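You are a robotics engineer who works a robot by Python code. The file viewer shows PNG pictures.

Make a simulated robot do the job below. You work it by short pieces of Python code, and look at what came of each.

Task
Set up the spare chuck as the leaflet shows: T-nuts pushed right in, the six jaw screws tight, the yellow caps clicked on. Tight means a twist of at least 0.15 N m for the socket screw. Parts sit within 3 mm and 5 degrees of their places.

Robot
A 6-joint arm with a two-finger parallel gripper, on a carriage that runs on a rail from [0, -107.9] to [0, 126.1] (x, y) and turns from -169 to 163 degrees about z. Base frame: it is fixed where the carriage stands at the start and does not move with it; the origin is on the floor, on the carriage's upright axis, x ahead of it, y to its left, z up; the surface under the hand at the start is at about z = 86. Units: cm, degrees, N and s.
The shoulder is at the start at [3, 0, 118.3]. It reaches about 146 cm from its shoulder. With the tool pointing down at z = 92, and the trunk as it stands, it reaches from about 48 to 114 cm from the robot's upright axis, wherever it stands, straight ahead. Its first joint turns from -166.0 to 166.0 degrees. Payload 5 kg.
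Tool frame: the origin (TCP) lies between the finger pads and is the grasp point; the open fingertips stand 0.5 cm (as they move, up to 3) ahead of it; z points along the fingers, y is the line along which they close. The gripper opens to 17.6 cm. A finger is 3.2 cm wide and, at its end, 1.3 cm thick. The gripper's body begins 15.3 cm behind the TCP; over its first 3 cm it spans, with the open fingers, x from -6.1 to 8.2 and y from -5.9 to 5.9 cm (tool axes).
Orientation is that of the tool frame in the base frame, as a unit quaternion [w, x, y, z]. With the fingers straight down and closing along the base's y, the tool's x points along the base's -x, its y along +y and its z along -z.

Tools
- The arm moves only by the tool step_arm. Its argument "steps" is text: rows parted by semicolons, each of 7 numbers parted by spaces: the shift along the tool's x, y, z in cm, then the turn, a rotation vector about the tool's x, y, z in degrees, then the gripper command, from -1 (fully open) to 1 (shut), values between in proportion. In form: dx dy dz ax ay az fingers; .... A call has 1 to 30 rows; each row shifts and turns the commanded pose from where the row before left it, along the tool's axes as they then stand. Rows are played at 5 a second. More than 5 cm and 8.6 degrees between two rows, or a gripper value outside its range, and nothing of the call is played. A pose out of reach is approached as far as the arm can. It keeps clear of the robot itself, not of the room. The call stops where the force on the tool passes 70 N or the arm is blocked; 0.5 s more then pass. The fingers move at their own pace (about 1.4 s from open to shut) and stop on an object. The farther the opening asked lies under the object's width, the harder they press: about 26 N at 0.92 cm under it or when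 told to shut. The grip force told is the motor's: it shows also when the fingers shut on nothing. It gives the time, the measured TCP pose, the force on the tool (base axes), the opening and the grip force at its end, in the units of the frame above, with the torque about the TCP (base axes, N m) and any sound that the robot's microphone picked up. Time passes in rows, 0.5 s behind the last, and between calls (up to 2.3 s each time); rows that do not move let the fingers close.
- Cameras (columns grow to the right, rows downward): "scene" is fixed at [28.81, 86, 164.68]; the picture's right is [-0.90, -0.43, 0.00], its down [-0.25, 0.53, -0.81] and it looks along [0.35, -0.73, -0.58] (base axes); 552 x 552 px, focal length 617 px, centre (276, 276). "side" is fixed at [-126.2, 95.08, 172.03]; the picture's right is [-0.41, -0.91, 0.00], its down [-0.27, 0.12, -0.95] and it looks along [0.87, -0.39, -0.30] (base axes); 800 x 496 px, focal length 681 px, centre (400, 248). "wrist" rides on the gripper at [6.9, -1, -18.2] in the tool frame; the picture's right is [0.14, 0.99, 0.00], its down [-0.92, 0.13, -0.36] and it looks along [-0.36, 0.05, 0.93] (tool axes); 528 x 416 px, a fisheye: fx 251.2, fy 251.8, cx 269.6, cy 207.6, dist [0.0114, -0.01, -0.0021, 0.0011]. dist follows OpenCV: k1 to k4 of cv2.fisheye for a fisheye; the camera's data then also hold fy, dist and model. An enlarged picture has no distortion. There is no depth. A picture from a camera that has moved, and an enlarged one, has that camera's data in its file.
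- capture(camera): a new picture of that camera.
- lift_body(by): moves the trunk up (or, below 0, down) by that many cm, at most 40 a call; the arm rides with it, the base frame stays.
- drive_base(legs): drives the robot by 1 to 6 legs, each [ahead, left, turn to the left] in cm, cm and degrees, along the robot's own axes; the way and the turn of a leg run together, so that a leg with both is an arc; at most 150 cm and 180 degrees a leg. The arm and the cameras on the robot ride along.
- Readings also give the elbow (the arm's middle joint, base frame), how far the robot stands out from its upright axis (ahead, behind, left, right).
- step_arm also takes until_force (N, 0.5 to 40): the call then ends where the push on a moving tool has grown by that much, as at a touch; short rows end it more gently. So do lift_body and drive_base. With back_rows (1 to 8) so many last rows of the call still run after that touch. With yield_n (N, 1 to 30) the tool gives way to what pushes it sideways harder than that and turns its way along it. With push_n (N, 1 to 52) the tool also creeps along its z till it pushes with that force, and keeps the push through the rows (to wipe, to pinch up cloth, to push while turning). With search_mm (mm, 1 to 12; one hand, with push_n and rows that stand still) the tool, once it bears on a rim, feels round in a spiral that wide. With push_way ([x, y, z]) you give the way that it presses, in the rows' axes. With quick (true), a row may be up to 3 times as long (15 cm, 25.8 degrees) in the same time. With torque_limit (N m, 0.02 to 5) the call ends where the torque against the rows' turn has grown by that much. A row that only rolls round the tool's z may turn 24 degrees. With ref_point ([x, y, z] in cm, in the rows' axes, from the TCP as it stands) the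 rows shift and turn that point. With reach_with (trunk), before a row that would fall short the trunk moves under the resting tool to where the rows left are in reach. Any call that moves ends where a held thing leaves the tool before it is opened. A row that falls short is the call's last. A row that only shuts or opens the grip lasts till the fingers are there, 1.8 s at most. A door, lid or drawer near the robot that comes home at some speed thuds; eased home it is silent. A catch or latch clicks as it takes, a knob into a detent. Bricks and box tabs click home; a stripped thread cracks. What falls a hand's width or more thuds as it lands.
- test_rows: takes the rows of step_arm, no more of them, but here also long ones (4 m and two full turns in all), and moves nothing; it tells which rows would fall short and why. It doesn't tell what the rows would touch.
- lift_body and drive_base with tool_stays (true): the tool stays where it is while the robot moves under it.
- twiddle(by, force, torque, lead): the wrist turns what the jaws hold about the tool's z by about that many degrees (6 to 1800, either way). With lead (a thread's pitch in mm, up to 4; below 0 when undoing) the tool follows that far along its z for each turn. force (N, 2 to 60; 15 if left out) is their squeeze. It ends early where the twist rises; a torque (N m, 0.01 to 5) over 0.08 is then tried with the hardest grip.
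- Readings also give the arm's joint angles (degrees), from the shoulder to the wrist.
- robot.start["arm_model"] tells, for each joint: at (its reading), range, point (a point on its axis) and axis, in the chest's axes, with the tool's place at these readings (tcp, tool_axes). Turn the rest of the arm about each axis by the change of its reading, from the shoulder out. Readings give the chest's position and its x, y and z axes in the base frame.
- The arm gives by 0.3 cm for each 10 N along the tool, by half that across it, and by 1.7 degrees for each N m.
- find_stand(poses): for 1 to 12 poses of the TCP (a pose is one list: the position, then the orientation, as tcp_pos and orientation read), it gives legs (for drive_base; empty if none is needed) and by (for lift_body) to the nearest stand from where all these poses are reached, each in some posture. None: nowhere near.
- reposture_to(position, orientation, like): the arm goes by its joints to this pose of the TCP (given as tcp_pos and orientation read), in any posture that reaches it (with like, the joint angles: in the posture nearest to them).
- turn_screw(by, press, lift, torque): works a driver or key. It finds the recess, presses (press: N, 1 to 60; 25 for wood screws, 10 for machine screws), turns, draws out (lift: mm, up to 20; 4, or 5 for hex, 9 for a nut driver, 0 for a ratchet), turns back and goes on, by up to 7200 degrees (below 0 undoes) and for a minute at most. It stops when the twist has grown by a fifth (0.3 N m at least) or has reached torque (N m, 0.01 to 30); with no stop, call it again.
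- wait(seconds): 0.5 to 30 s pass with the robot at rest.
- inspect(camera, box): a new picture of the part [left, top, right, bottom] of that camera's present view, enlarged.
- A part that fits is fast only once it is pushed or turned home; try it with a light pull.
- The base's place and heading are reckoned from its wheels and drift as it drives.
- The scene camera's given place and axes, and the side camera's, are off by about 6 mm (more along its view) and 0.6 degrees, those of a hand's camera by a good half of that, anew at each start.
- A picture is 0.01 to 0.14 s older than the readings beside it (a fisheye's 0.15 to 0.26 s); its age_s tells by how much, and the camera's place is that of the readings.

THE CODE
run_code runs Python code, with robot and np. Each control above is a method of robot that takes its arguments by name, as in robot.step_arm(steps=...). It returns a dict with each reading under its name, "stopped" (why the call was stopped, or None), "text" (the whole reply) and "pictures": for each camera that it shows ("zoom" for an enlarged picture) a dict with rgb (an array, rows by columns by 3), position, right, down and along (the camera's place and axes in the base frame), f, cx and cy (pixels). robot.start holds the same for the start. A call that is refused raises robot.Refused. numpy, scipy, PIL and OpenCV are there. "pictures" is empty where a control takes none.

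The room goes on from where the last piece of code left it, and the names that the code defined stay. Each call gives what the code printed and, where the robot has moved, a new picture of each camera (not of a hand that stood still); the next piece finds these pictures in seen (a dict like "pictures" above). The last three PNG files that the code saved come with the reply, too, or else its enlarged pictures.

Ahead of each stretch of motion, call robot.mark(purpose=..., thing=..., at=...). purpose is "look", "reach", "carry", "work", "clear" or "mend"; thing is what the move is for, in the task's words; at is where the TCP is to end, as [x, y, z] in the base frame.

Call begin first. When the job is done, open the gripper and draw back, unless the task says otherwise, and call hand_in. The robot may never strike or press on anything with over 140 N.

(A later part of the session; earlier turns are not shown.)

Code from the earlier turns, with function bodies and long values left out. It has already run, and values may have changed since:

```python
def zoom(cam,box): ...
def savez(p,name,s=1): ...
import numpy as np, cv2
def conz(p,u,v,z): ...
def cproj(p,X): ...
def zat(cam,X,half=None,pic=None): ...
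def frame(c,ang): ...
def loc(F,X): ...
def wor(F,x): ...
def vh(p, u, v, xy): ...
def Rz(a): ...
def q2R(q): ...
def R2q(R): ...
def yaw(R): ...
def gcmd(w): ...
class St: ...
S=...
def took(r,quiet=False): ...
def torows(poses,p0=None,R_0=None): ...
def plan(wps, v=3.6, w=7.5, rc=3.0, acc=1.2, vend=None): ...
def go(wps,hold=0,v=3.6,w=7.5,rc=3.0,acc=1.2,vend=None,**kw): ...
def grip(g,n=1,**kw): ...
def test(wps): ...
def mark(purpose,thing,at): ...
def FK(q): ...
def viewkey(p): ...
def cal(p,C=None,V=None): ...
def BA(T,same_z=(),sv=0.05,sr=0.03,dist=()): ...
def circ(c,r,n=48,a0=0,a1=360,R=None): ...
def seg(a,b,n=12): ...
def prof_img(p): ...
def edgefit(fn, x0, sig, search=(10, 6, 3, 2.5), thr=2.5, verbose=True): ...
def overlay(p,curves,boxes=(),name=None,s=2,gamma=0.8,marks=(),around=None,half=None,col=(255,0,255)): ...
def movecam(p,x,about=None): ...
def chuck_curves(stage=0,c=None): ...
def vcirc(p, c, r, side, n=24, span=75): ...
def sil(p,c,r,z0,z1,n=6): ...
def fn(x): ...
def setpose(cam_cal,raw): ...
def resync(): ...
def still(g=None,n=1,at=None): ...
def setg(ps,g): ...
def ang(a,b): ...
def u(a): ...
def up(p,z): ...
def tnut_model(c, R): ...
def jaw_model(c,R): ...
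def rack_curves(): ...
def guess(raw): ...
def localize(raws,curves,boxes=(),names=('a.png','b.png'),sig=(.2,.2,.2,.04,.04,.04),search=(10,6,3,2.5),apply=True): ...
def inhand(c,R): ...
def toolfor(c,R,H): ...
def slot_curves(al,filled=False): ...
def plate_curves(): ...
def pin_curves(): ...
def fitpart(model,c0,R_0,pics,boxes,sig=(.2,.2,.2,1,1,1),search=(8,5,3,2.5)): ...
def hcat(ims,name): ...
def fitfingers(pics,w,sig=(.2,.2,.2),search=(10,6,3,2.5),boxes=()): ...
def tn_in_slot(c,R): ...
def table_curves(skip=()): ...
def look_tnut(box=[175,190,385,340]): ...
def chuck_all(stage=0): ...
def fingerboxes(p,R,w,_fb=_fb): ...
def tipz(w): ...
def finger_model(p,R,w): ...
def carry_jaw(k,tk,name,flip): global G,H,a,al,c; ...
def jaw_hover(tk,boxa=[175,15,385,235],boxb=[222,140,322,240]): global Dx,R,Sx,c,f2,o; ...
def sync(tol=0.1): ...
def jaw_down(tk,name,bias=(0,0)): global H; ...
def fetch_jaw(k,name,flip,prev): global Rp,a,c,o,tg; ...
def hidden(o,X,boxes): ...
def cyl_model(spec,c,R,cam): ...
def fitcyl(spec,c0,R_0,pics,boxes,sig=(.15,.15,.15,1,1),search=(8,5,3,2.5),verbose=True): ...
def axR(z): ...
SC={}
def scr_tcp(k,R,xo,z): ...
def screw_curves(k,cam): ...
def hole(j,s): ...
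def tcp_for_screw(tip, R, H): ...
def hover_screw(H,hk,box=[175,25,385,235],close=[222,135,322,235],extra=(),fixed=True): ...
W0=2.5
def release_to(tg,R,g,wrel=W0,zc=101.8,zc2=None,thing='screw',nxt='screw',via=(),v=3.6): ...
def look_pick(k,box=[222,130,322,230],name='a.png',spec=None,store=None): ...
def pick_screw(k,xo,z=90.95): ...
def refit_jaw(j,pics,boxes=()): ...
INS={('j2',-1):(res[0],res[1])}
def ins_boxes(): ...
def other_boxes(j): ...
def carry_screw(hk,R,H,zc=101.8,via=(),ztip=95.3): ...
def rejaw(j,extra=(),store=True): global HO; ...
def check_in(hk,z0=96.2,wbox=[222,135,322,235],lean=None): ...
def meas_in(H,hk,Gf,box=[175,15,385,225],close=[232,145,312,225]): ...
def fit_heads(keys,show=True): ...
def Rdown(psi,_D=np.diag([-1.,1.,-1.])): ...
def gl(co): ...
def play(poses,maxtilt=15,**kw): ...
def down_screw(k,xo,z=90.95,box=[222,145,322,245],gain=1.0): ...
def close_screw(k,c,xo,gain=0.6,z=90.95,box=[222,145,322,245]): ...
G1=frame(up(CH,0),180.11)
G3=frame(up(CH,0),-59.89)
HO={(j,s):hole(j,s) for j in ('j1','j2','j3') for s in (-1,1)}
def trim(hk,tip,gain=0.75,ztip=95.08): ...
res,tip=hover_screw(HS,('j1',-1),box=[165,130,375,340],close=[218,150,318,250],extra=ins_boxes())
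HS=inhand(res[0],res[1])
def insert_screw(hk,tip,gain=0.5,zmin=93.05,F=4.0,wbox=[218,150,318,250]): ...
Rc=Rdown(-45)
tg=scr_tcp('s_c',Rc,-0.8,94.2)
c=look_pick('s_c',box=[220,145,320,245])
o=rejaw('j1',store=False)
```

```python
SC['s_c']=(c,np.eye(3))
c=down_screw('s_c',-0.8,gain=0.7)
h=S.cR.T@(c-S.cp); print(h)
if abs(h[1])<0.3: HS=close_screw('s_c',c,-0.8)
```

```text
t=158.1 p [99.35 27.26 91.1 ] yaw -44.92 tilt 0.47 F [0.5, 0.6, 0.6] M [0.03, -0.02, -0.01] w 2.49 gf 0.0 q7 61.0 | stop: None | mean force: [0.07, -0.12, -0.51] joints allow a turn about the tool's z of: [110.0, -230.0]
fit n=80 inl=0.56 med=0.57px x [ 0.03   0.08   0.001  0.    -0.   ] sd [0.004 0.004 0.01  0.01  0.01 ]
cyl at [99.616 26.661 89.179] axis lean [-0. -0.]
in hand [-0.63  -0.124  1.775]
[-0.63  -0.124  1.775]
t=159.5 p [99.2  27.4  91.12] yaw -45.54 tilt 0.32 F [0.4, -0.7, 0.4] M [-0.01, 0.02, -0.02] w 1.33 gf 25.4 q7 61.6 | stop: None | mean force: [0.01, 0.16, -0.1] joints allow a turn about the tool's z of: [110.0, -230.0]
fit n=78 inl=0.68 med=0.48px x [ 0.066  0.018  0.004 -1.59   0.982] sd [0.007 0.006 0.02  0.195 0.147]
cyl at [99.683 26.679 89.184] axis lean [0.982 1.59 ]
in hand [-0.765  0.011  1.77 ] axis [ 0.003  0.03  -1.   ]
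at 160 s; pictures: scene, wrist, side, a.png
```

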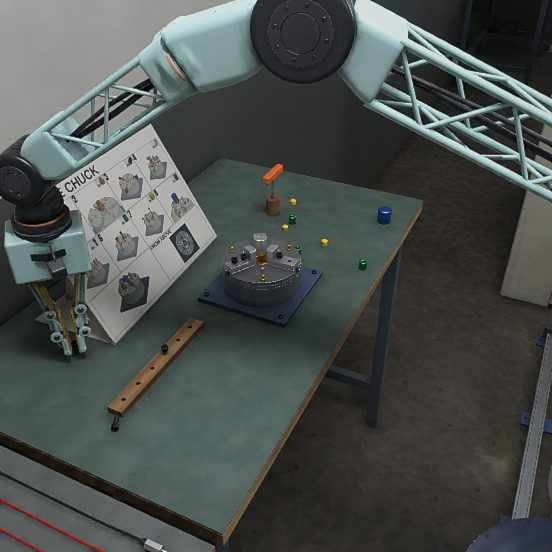

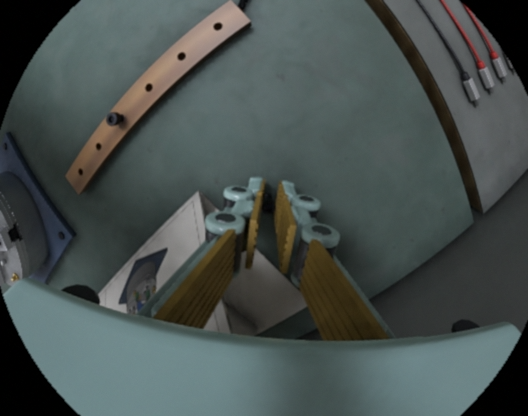

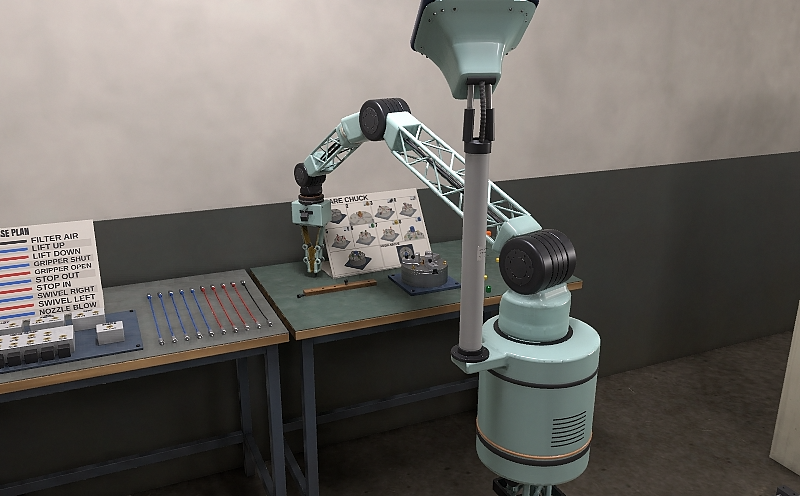

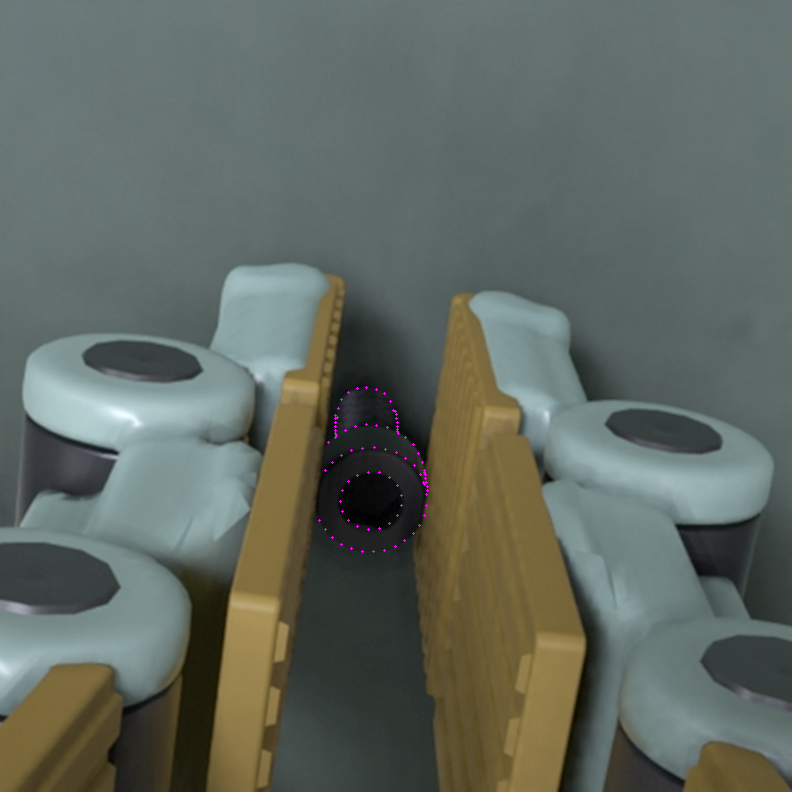

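```python
HO['j1',1]=wor(G1,np.array([6.385,-0.02,94.87]))
Rt=Rz(-yaw(S.cR))@S.cR
poses=carry_screw(('j1',1),Rt,HS,via=[(np.array([93.0,23.0,99.0]),Rz(5)@S.cR,None),(np.array([77.0,3.5,101.6]),None,None)],zc=101.8,ztip=95.55)
print([round(yaw(q[1])) for q in poses])
r=play(poses+still(n=3,at=poses[-1])); print(S.cp,S.p); sync()
res,tip=hover_screw(HS,('j1',1),box=[165,130,375,340],close=[218,150,318,250],extra=ins_boxes())
```

```text
20 [(99.1, 27.2, 91.8), (99.1, 27.2, 93.8), (99.1, 27.2, 96.9), (97.7, 26.2, 98.8), (94.8, 24.3, 98.9), (92.2, 22.0, 99.1), (90.0, 19.3, 99.5), (87.7, 16.6, 99.9), (85.5, 13.9, 100.2), (83.3, 11.1, 100.6), (81.0, 8.4, 100.9), (78.8, 5.7, 101.3), (76.9, 3.2, 101.6), (75.7, 1.3, 101.6), (74.5, -0.6, 101.7), (73.4, -2.5, 101.7), (72.3, -4.4, 101.8), (71.3, -6.0, 101.7), (70.8, -6.9, 101.2), (70.8, -6.9, 100.5)]
[-46, -46, -46, -44, -42, -41, -41, -41, -41, -41, -41, -41, -39, -32, -24, -17, -10, -3, 0, 0]
t=164.2 p [ 70.95  -7.12 100.63] yaw 0.34 tilt 0.34 F [0.2, -0.3, 0.2] M [-0.04, -0.05, 0.01] w 1.33 gf 25.5 q7 -6.4 | stop: None | mean force: [0.2, 0.06, -0.38] joints allow a turn about the tool's z of: [180.0, -160.0]
[ 70.809  -6.868 100.455] [ 70.95  -7.12 100.63]
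fit n=282 inl=0.73 med=0.39px x [ 0.059 -0.074 -0.039 -0.011  0.043 -0.062] sd [0.012 0.018 0.011 0.038 0.028 0.027]
pose [ 70.919  -7.244 100.416] was [ 70.86   -7.17  100.455] off to reading [-0.031 -0.124 -0.214] yaw 0.32 tilt [ 0.312 -0.064]
fit n=137 inl=0.58 med=0.57px x [ 0.026 -0.023 -0.076  1.062  0.83 ] sd [0.004 0.003 0.007 0.096 0.096]
cyl at [71.72  -7.254 98.574] axis lean [0.872 1.611]
tcp [ 70.919  -7.244 100.416] reading [ 70.95  -7.12 100.63] inhand [-0.791 -0.012  1.846] tip [71.672 -7.342 95.436] tip-hole [ 0.064 -0.382  0.566]
at 164 s; pictures: scene, wrist, side, a.png, b.png, c.png
```

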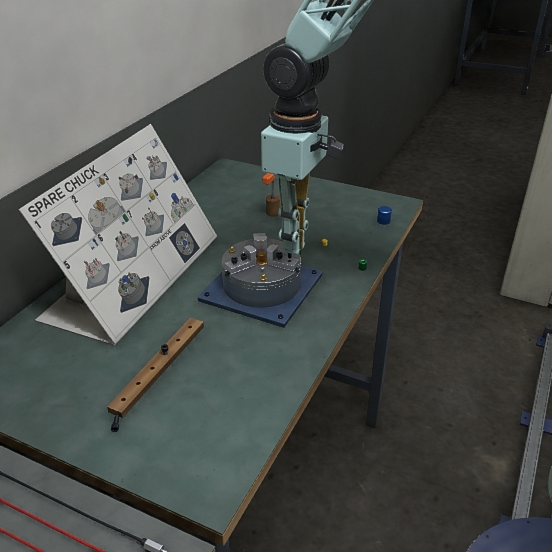

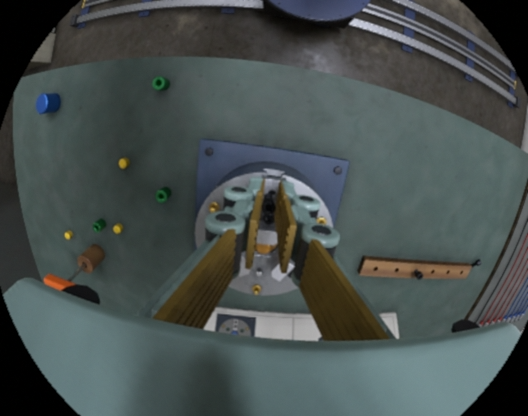

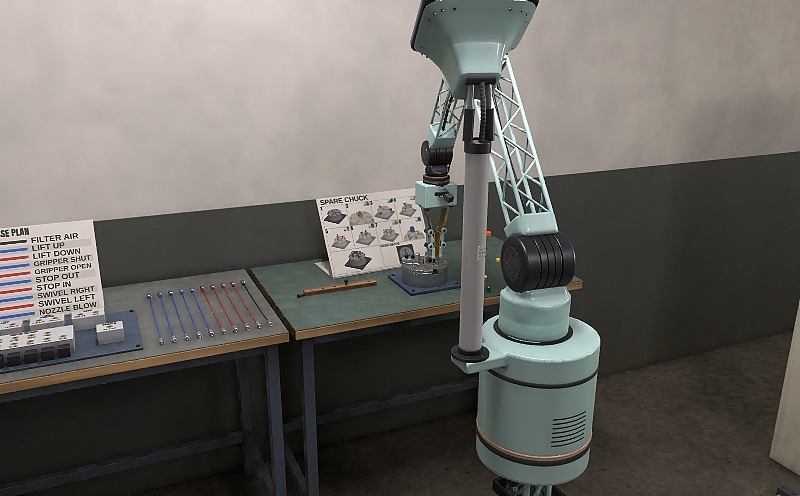

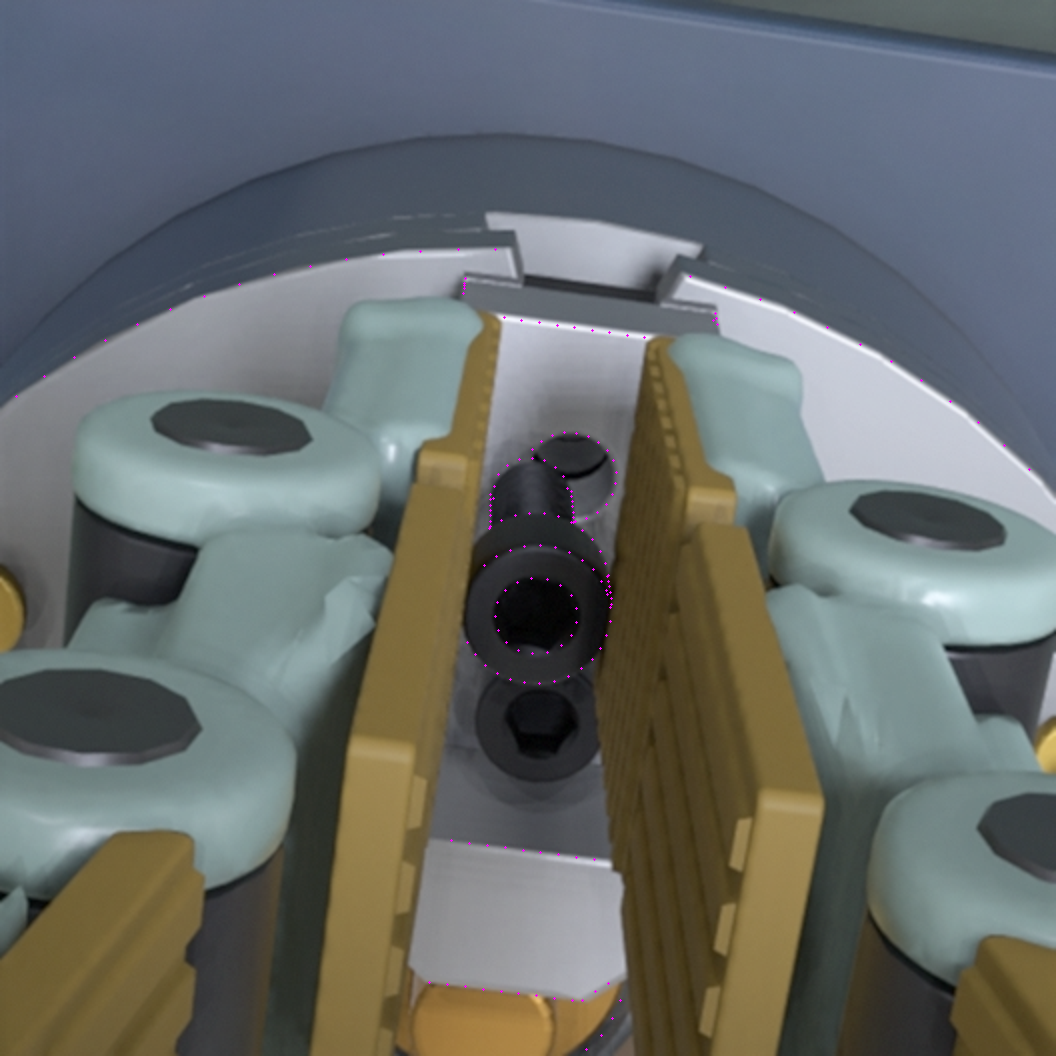

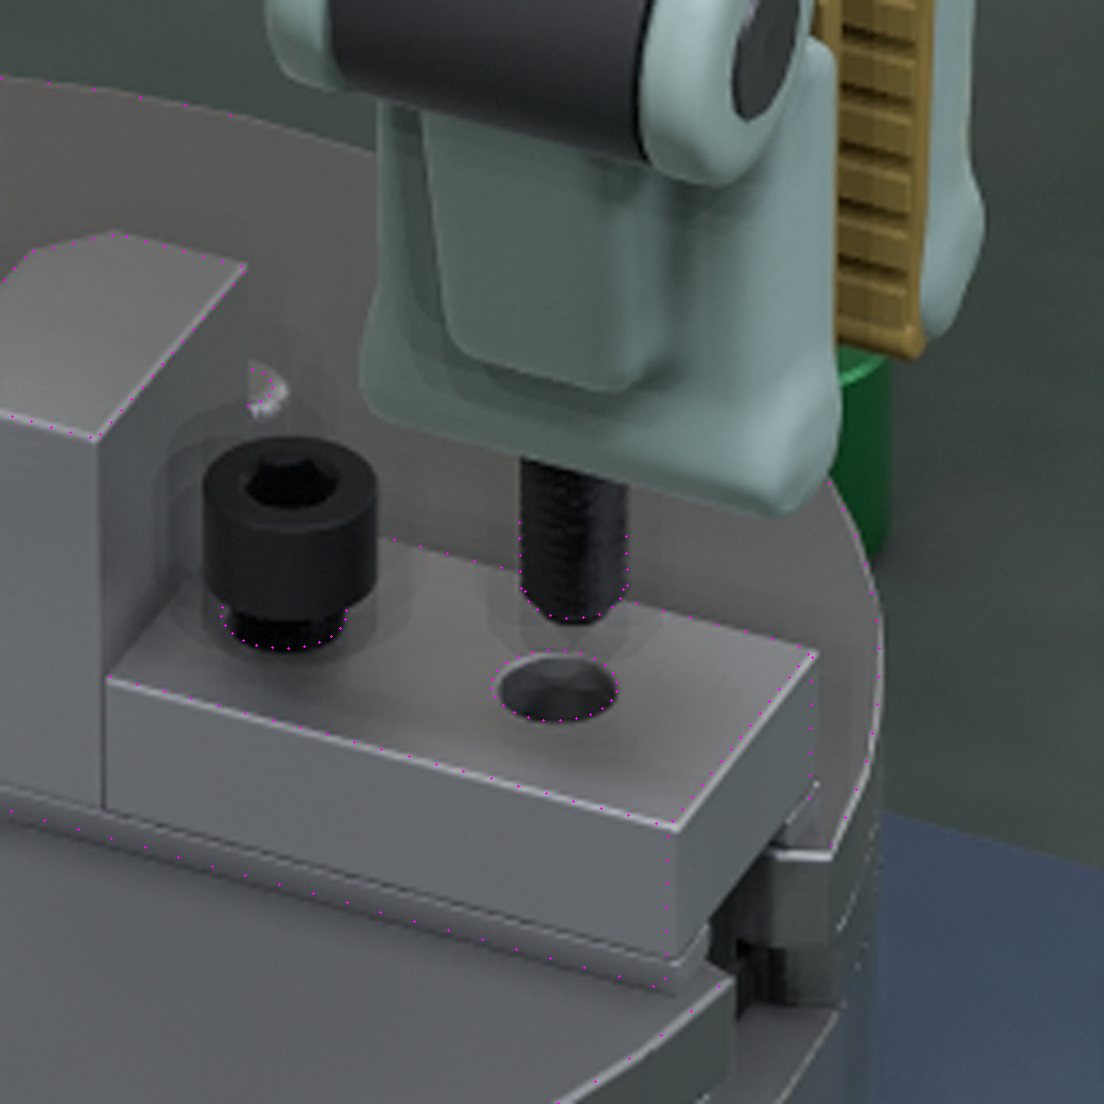

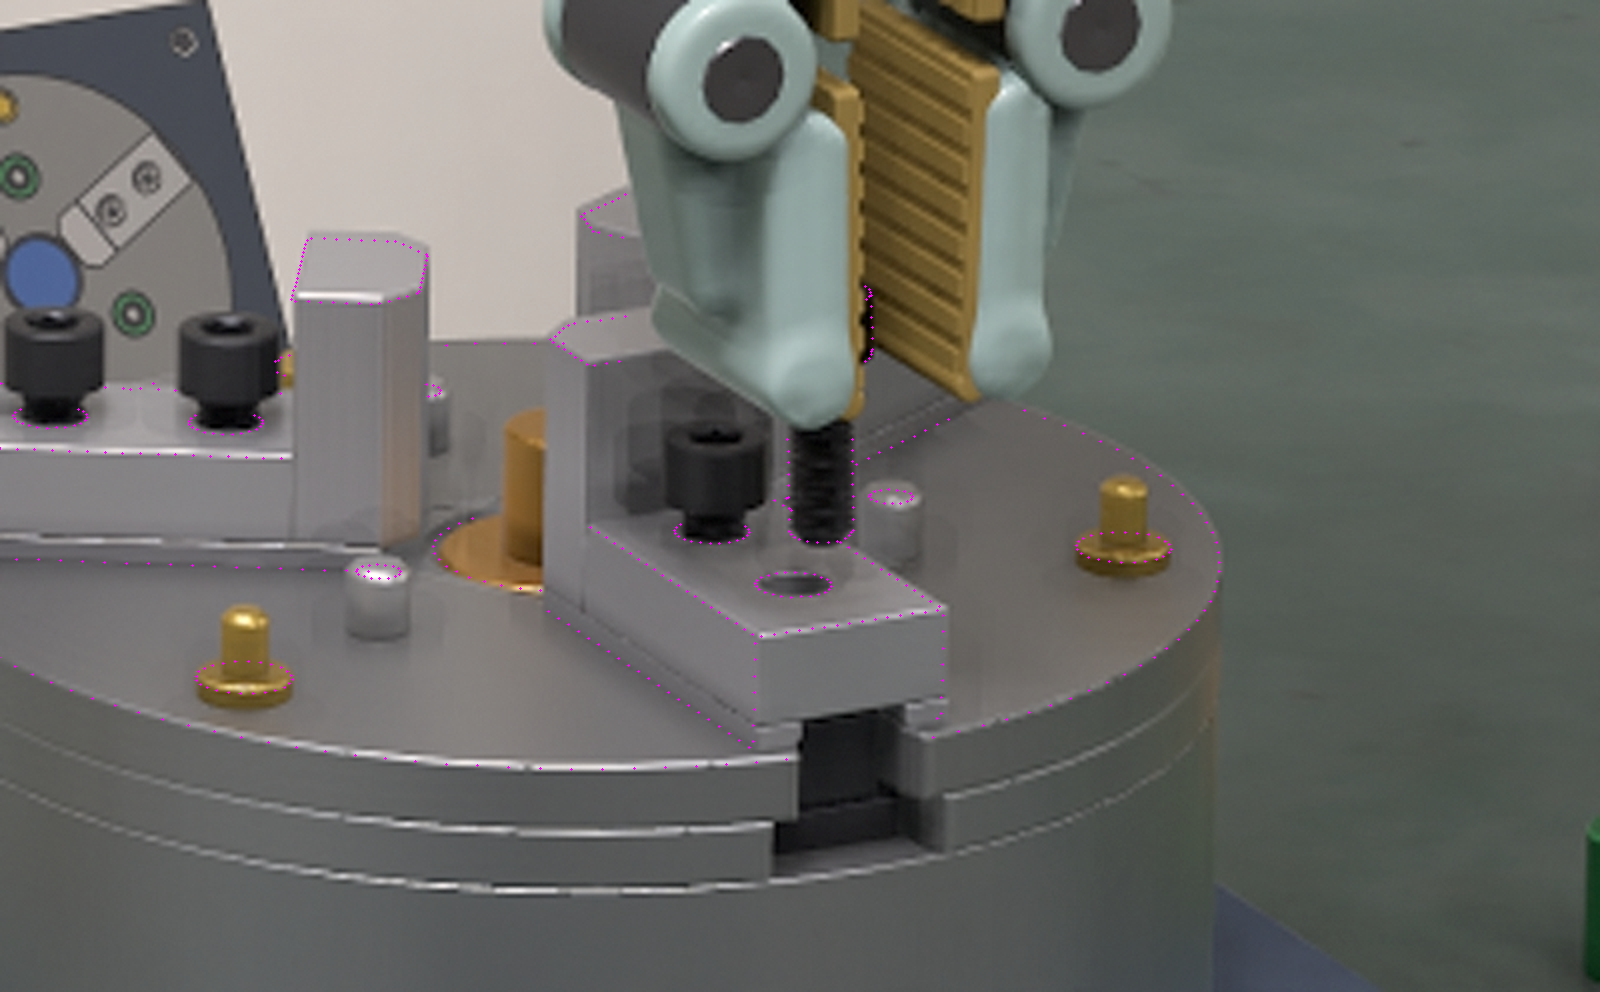

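```python
HS=inhand(res[0],res[1]); r=trim(('j1',1),tip,gain=0.85)
res,tip=hover_screw(HS,('j1',1),box=[165,130,375,340],close=[218,150,318,250],extra=ins_boxes())
```

```text
t=164.9 p [ 70.86  -6.88 100.11] yaw 0.34 tilt 0.41 F [-0.3, -0.1, -0.4] M [0.02, -0.06, 0.0] w 1.33 gf 25.5 q7 -6.1 | stop: None | mean force: [0.11, -0.58, -0.13] joints allow a turn about the tool's z of: [180.0, -160.0]
fit n=272 inl=0.69 med=0.38px x [ 0.068 -0.074 -0.094 -0.004  0.071 -0.013] sd [0.012 0.017 0.011 0.037 0.029 0.029]
pose [70.932 -6.994 99.966] was [ 70.864  -6.919 100.06 ] off to reading [ 0.072 -0.114 -0.144] yaw 0.31 tilt [ 0.305 -0.071]
fit n=135 inl=0.60 med=0.54px x [-0.026  0.013  0.055 -0.048  0.067] sd [0.004 0.003 0.006 0.096 0.09 ]
cyl at [71.707 -6.991 98.179] axis lean [0.892 1.699]
tcp [70.932 -6.994 99.966] reading [ 70.86  -6.88 100.11] inhand [-0.765  0.001  1.791] tip [71.658 -7.084 95.041] tip-hole [ 0.05  -0.124  0.171]
at 165 s; pictures: scene, wrist, side, a.png, b.png, c.png
```

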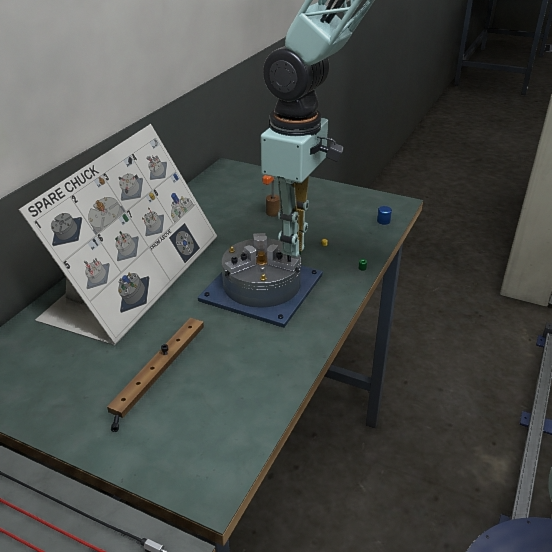

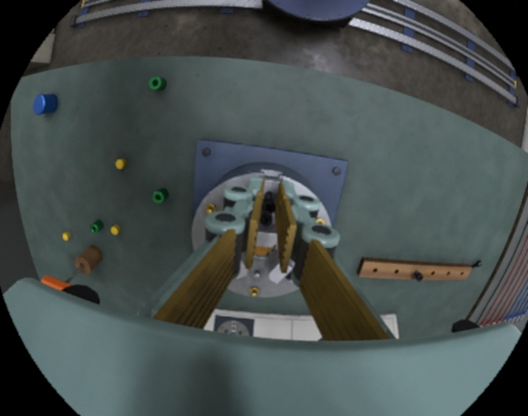

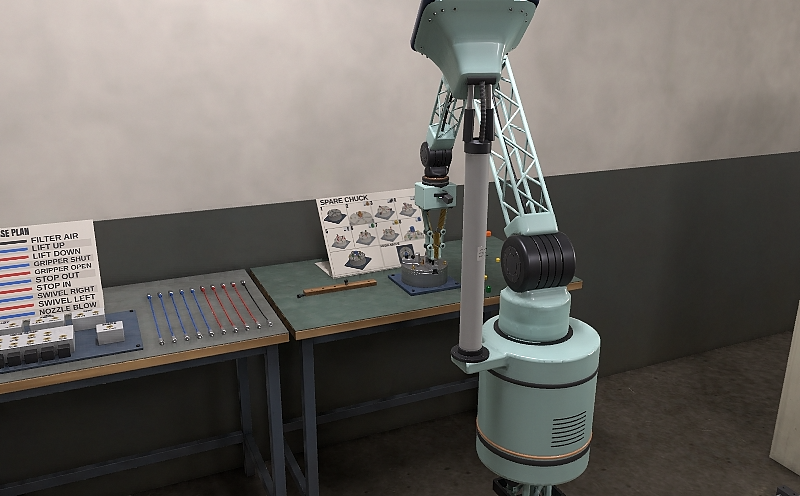

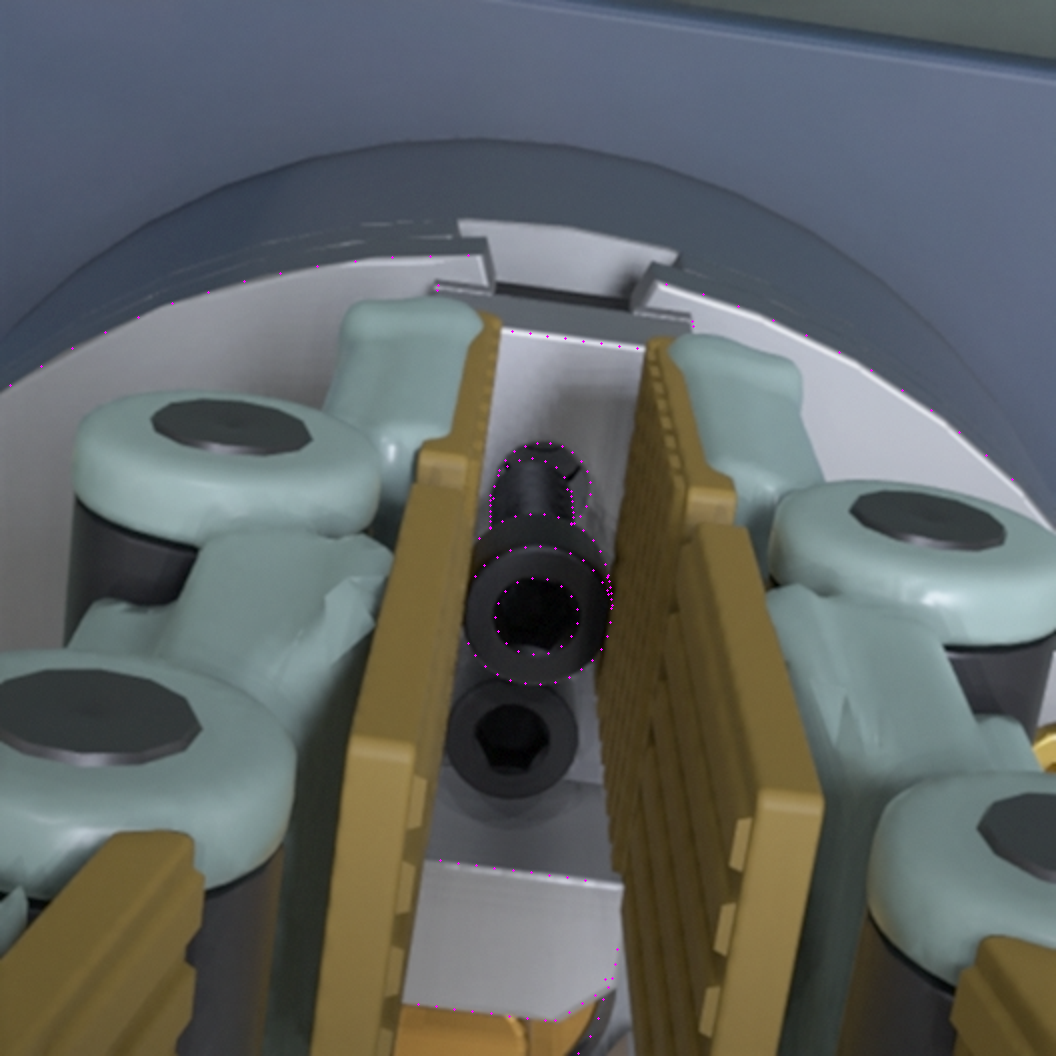

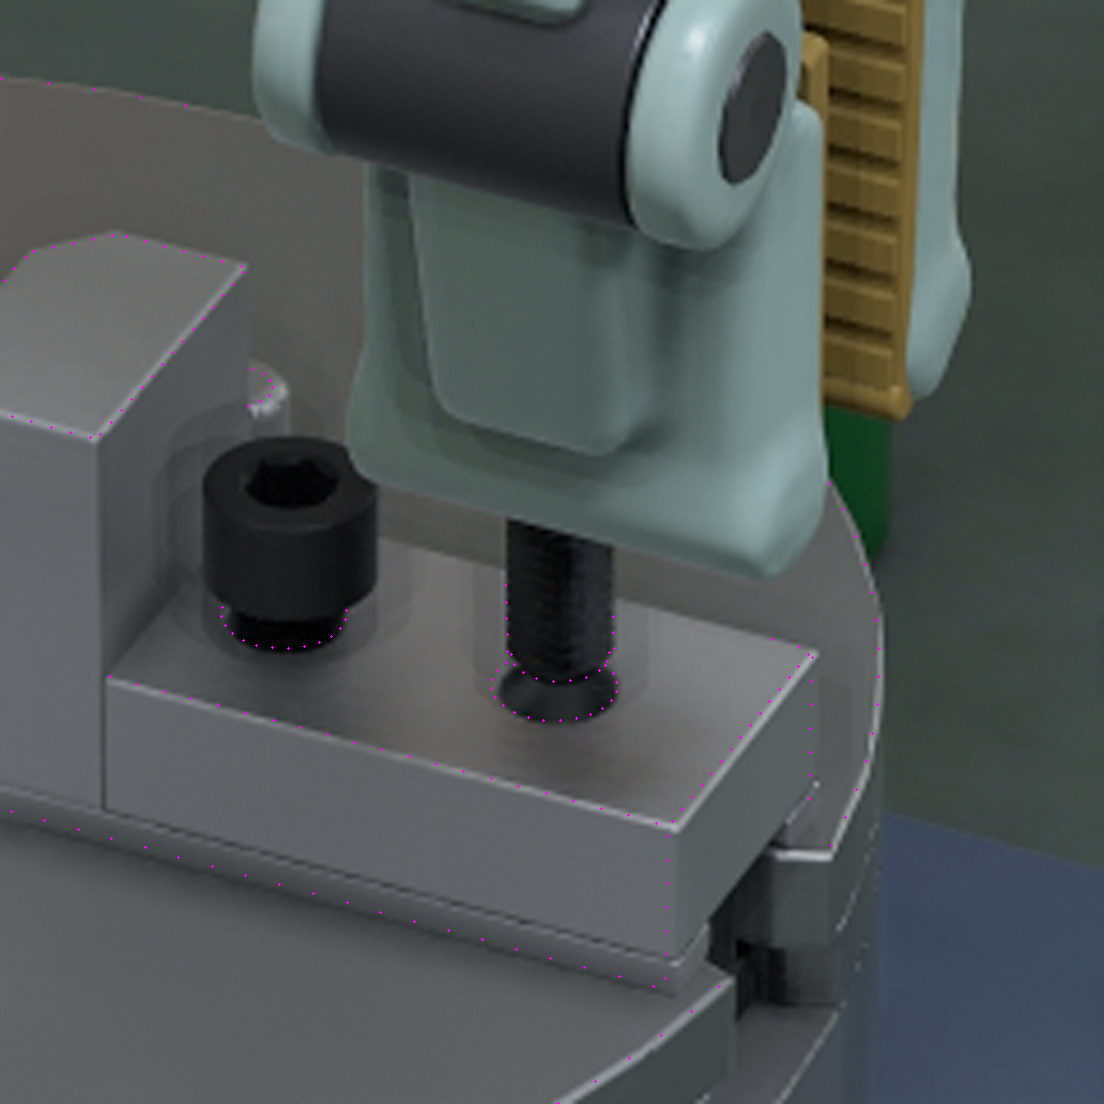

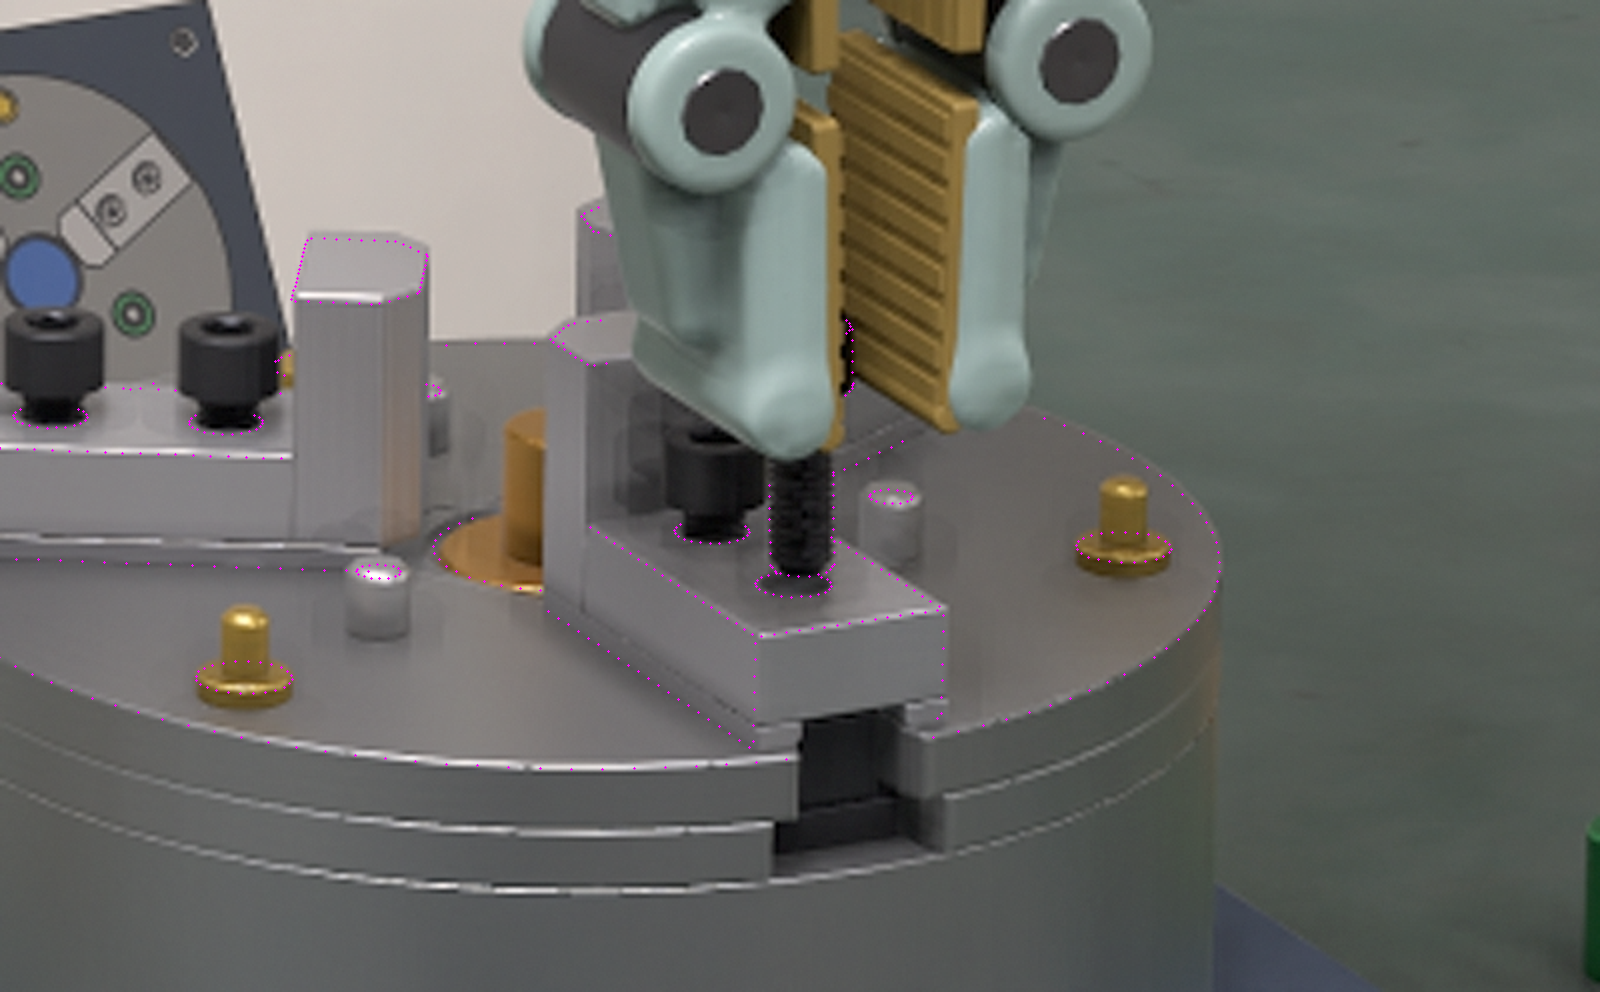

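```python
HS=inhand(res[0],res[1])
r=insert_screw(('j1',1),tip,gain=0.7)
```

```text
t=166.8 p [70.83 -6.83 98.2 ] yaw 0.34 tilt 0.23 F [0.0, 0.2, -0.6] M [0.03, 0.01, 0.02] w 1.33 gf 26.1 q7 -6.0 | stop: None | joints allow a turn about the tool's z of: [180.0, -160.0]
tip z 93.13073130458226
at 167 s; pictures: scene, wrist, side, b.png, a.png
```

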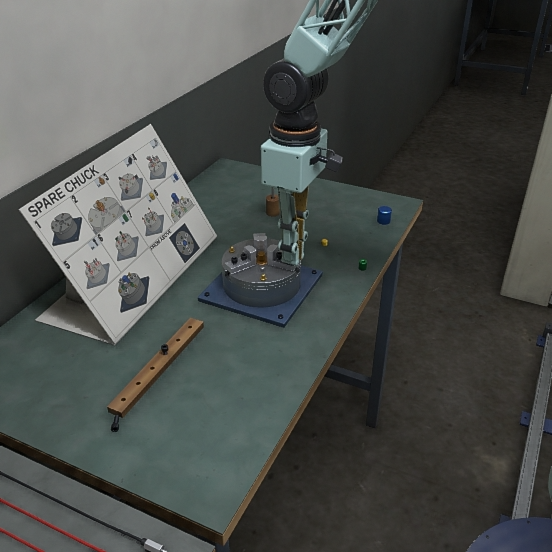

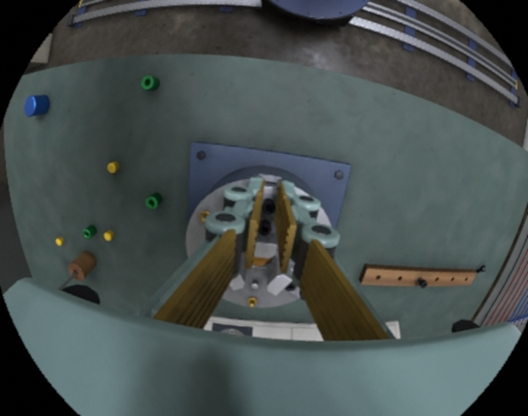

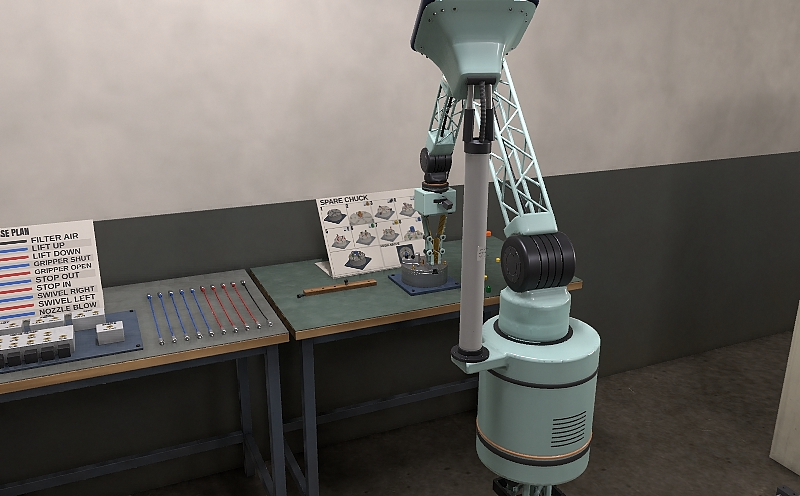

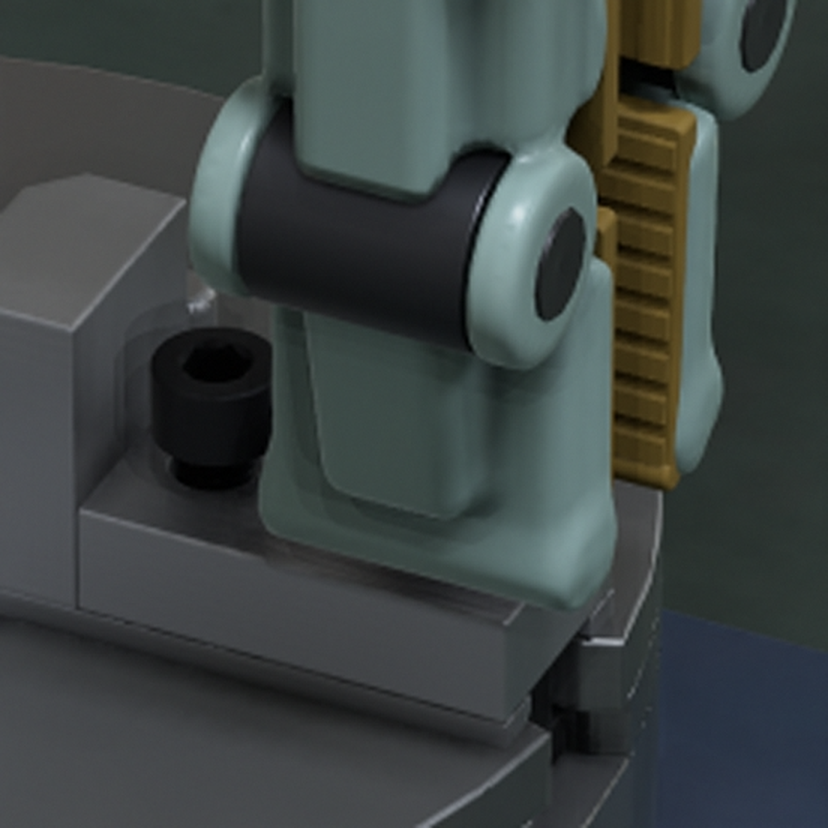

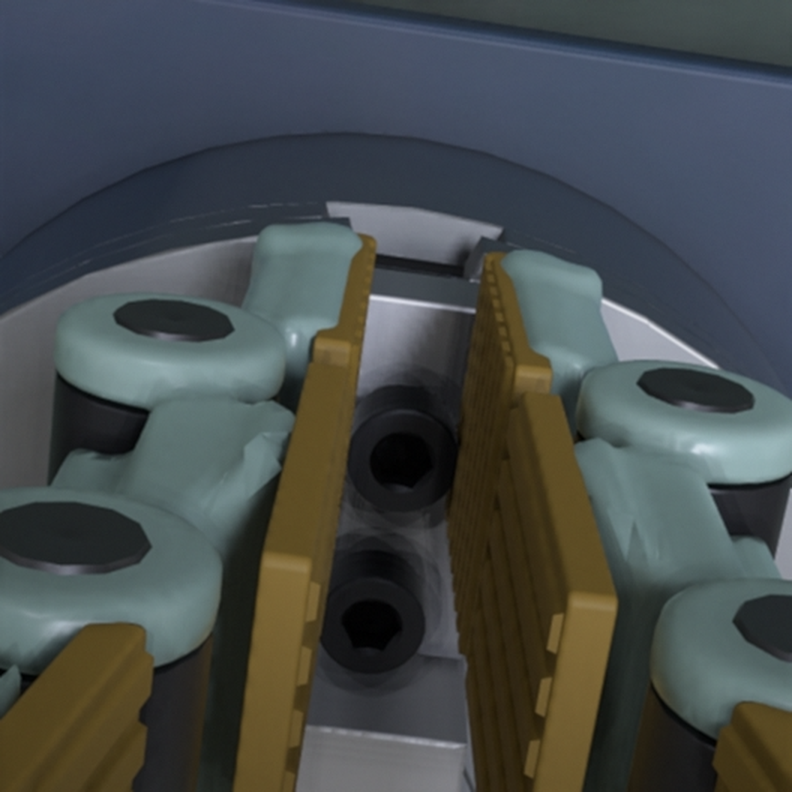

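```python
INS[('j1',1)]=(up(HO['j1',1][:2],96.1),np.eye(3))
Rm60=Rdown(-59.5)
tg=scr_tcp('s_rack',Rm60,1.0,94.2); print(tg)
r=release_to(tg,Rm60,gcmd(W0),zc=101.3,zc2=98.5)
c=look_pick('s_rack')
fit_heads([('j1',-1),('j1',1)])
o=rejaw('j1',store=False); print(loc(G1,o[0]))
o=rejaw('j3',store=False); print(loc(G3,o[0]))
```

```text
[84.441 19.565 94.2  ]
t=167.3 p [70.83 -6.82 98.19] yaw 0.34 tilt 0.23 F [0.6, -0.7, -0.4] M [-0.01, 0.0, 0.02] w 2.54 gf 0.1 q7 -6.0 | stop: None | mean force: [-0.06, -0.17, -0.05] joints allow a turn about the tool's z of: [180.0, -160.0]
14 [(70.8, -6.9, 98.8), (71.0, -6.6, 100.3), (71.9, -4.8, 101.1), (73.4, -1.9, 100.8), (74.9, 1.0, 100.5)]
t=170.8 p [83.96 19.83 94.43] yaw -59.49 tilt 0.26 F [-0.9, 1.3, -0.8] M [0.03, 0.0, -0.03] w 2.54 gf 0.1 q7 73.0 | stop: None | mean force: [0.34, -0.05, -0.38] joints allow a turn about the tool's z of: [100.0, -240.0]
fit n=80 inl=0.53 med=0.68px x [ 0.045 -0.085 -0.001  0.001 -0.   ] sd [0.003 0.004 0.01  0.01  0.01 ]
cyl at [83.978 20.342 89.171] axis lean [-0.    -0.001]
in hand [0.566 0.343 5.109]
('j1', -1) [73.762 -6.931 96.097] [ 4.231 -0.045 96.097]
('j1', 1) [71.566 -6.932 96.1  ] [ 6.427 -0.049 96.1  ]
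fit n=254 inl=0.59 med=0.57px x [-0.027  0.011  0.     0.002 -0.003  0.32 ] sd [0.002 0.003 0.    0.01  0.01  0.076]
part at [72.725 -6.95  93.42 ] axis -179.59 lean [-0.003 -0.002]
j1 moved [-0.027  0.011  0.   ]
[ 5.268 -0.028 93.42 ]
fit n=212 inl=0.56 med=0.60px x [-0.03  -0.008  0.     0.002  0.001 -0.387] sd [0.003 0.003 0.    0.01  0.01  0.07 ]
part at [ 80.648 -11.573  93.41 ] axis -59.64 lean [ 0.001 -0.002]
j3 moved [-0.03  -0.008  0.   ]
[ 5.316 -0.013 93.41 ]
at 171 s; pictures: scene, wrist, side, a.png, b.png, c.png
```

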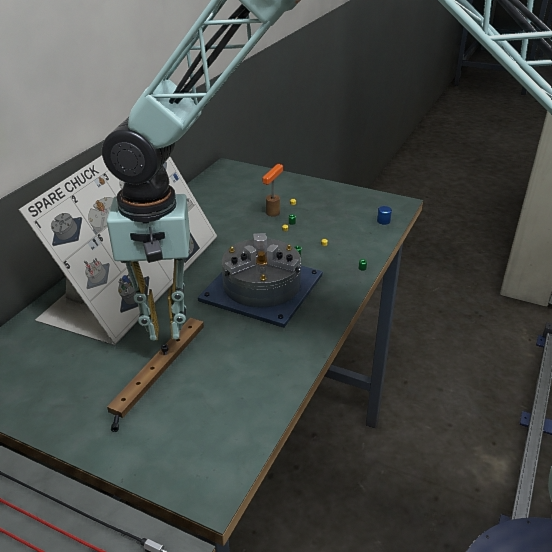

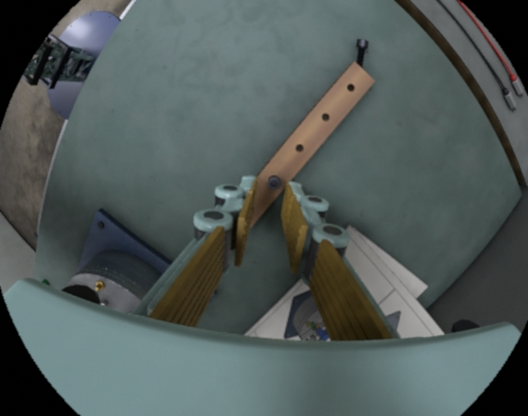

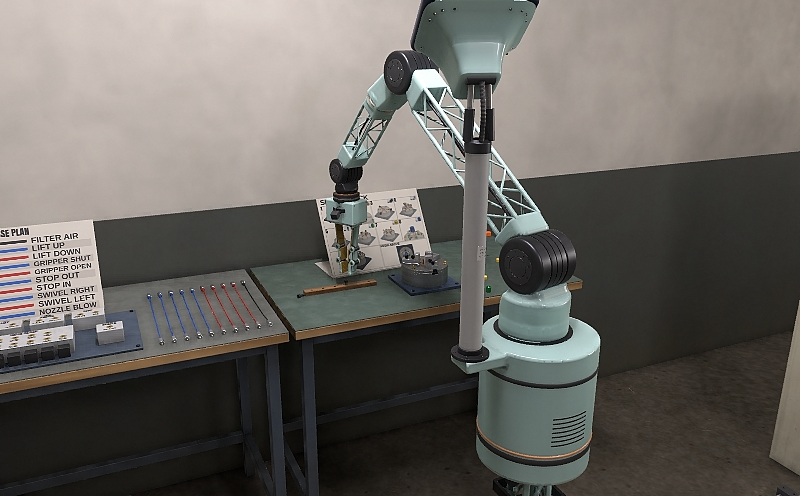

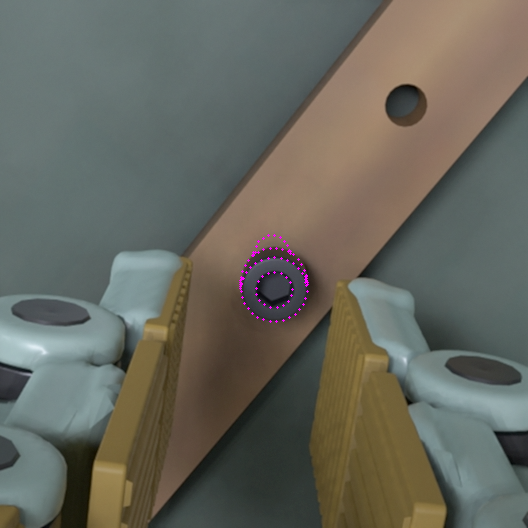

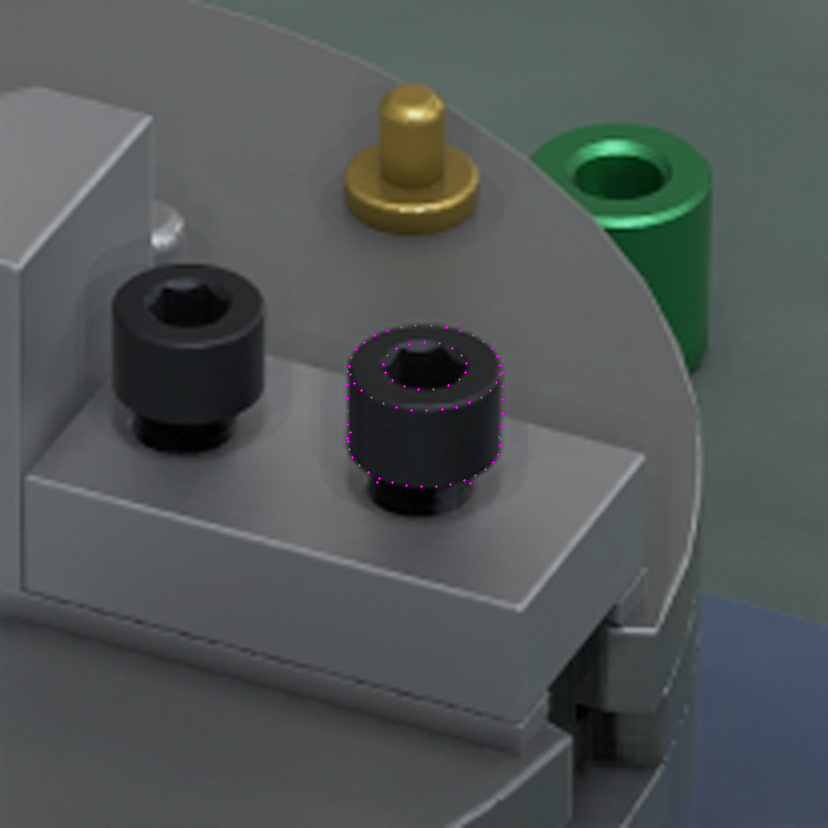

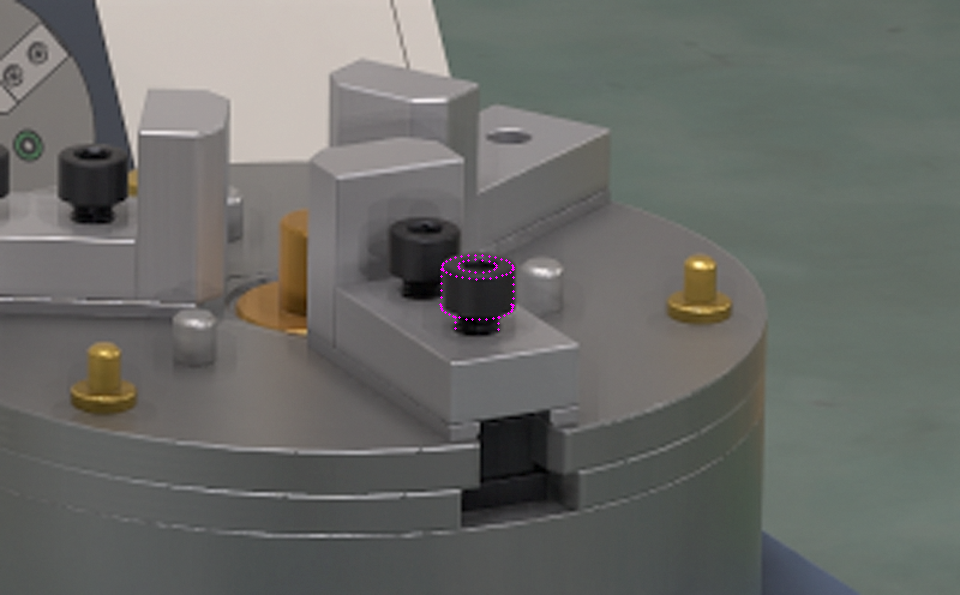

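```python
SC['s_rack']=(c,np.eye(3))
c=down_screw('s_rack',1.05,gain=0.9,box=[222,135,322,235])
h=S.cR.T@(c-S.cp); print(h)
if abs(h[1])<0.3: HS=close_screw('s_rack',c,1.05,box=[222,135,322,235])
```

```text
t=172.0 p [84.76 19.67 91.04] yaw -59.49 tilt 0.11 F [-0.3, 0.0, -0.2] M [0.03, -0.02, 0.02] w 2.54 gf 0.0 q7 72.8 | stop: None | mean force: [-0.03, -0.09, -0.12] joints allow a turn about the tool's z of: [100.0, -240.0]
fit n=77 inl=0.64 med=0.47px x [-0.039 -0.024 -0.001  0.     0.   ] sd [0.003 0.003 0.01  0.01  0.01 ]
cyl at [83.94  20.317 89.17 ] axis lean [ 0. -0.]
in hand [ 1.057 -0.225  1.78 ]
[ 1.057 -0.225  1.78 ]
t=173.2 p [84.66 19.68 91.03] yaw -59.49 tilt 0.26 F [0.7, -0.9, 0.6] M [-0.01, -0.01, 0.0] w 1.33 gf 26.2 q7 72.8 | stop: None | mean force: [-0.01, -0.1, 0.05] joints allow a turn about the tool's z of: [100.0, -240.0]
fit n=60 inl=0.55 med=0.67px x [ 0.104  0.111 -0.008 -5.839  0.412] sd [0.005 0.005 0.02  0.195 0.15 ]
cyl at [84.043 20.428 89.162] axis lean [0.412 5.829]
in hand [1.032 0.018 1.788] axis [ 0.084  0.058 -0.995]
at 173 s; pictures: scene, wrist, side, a.png
```

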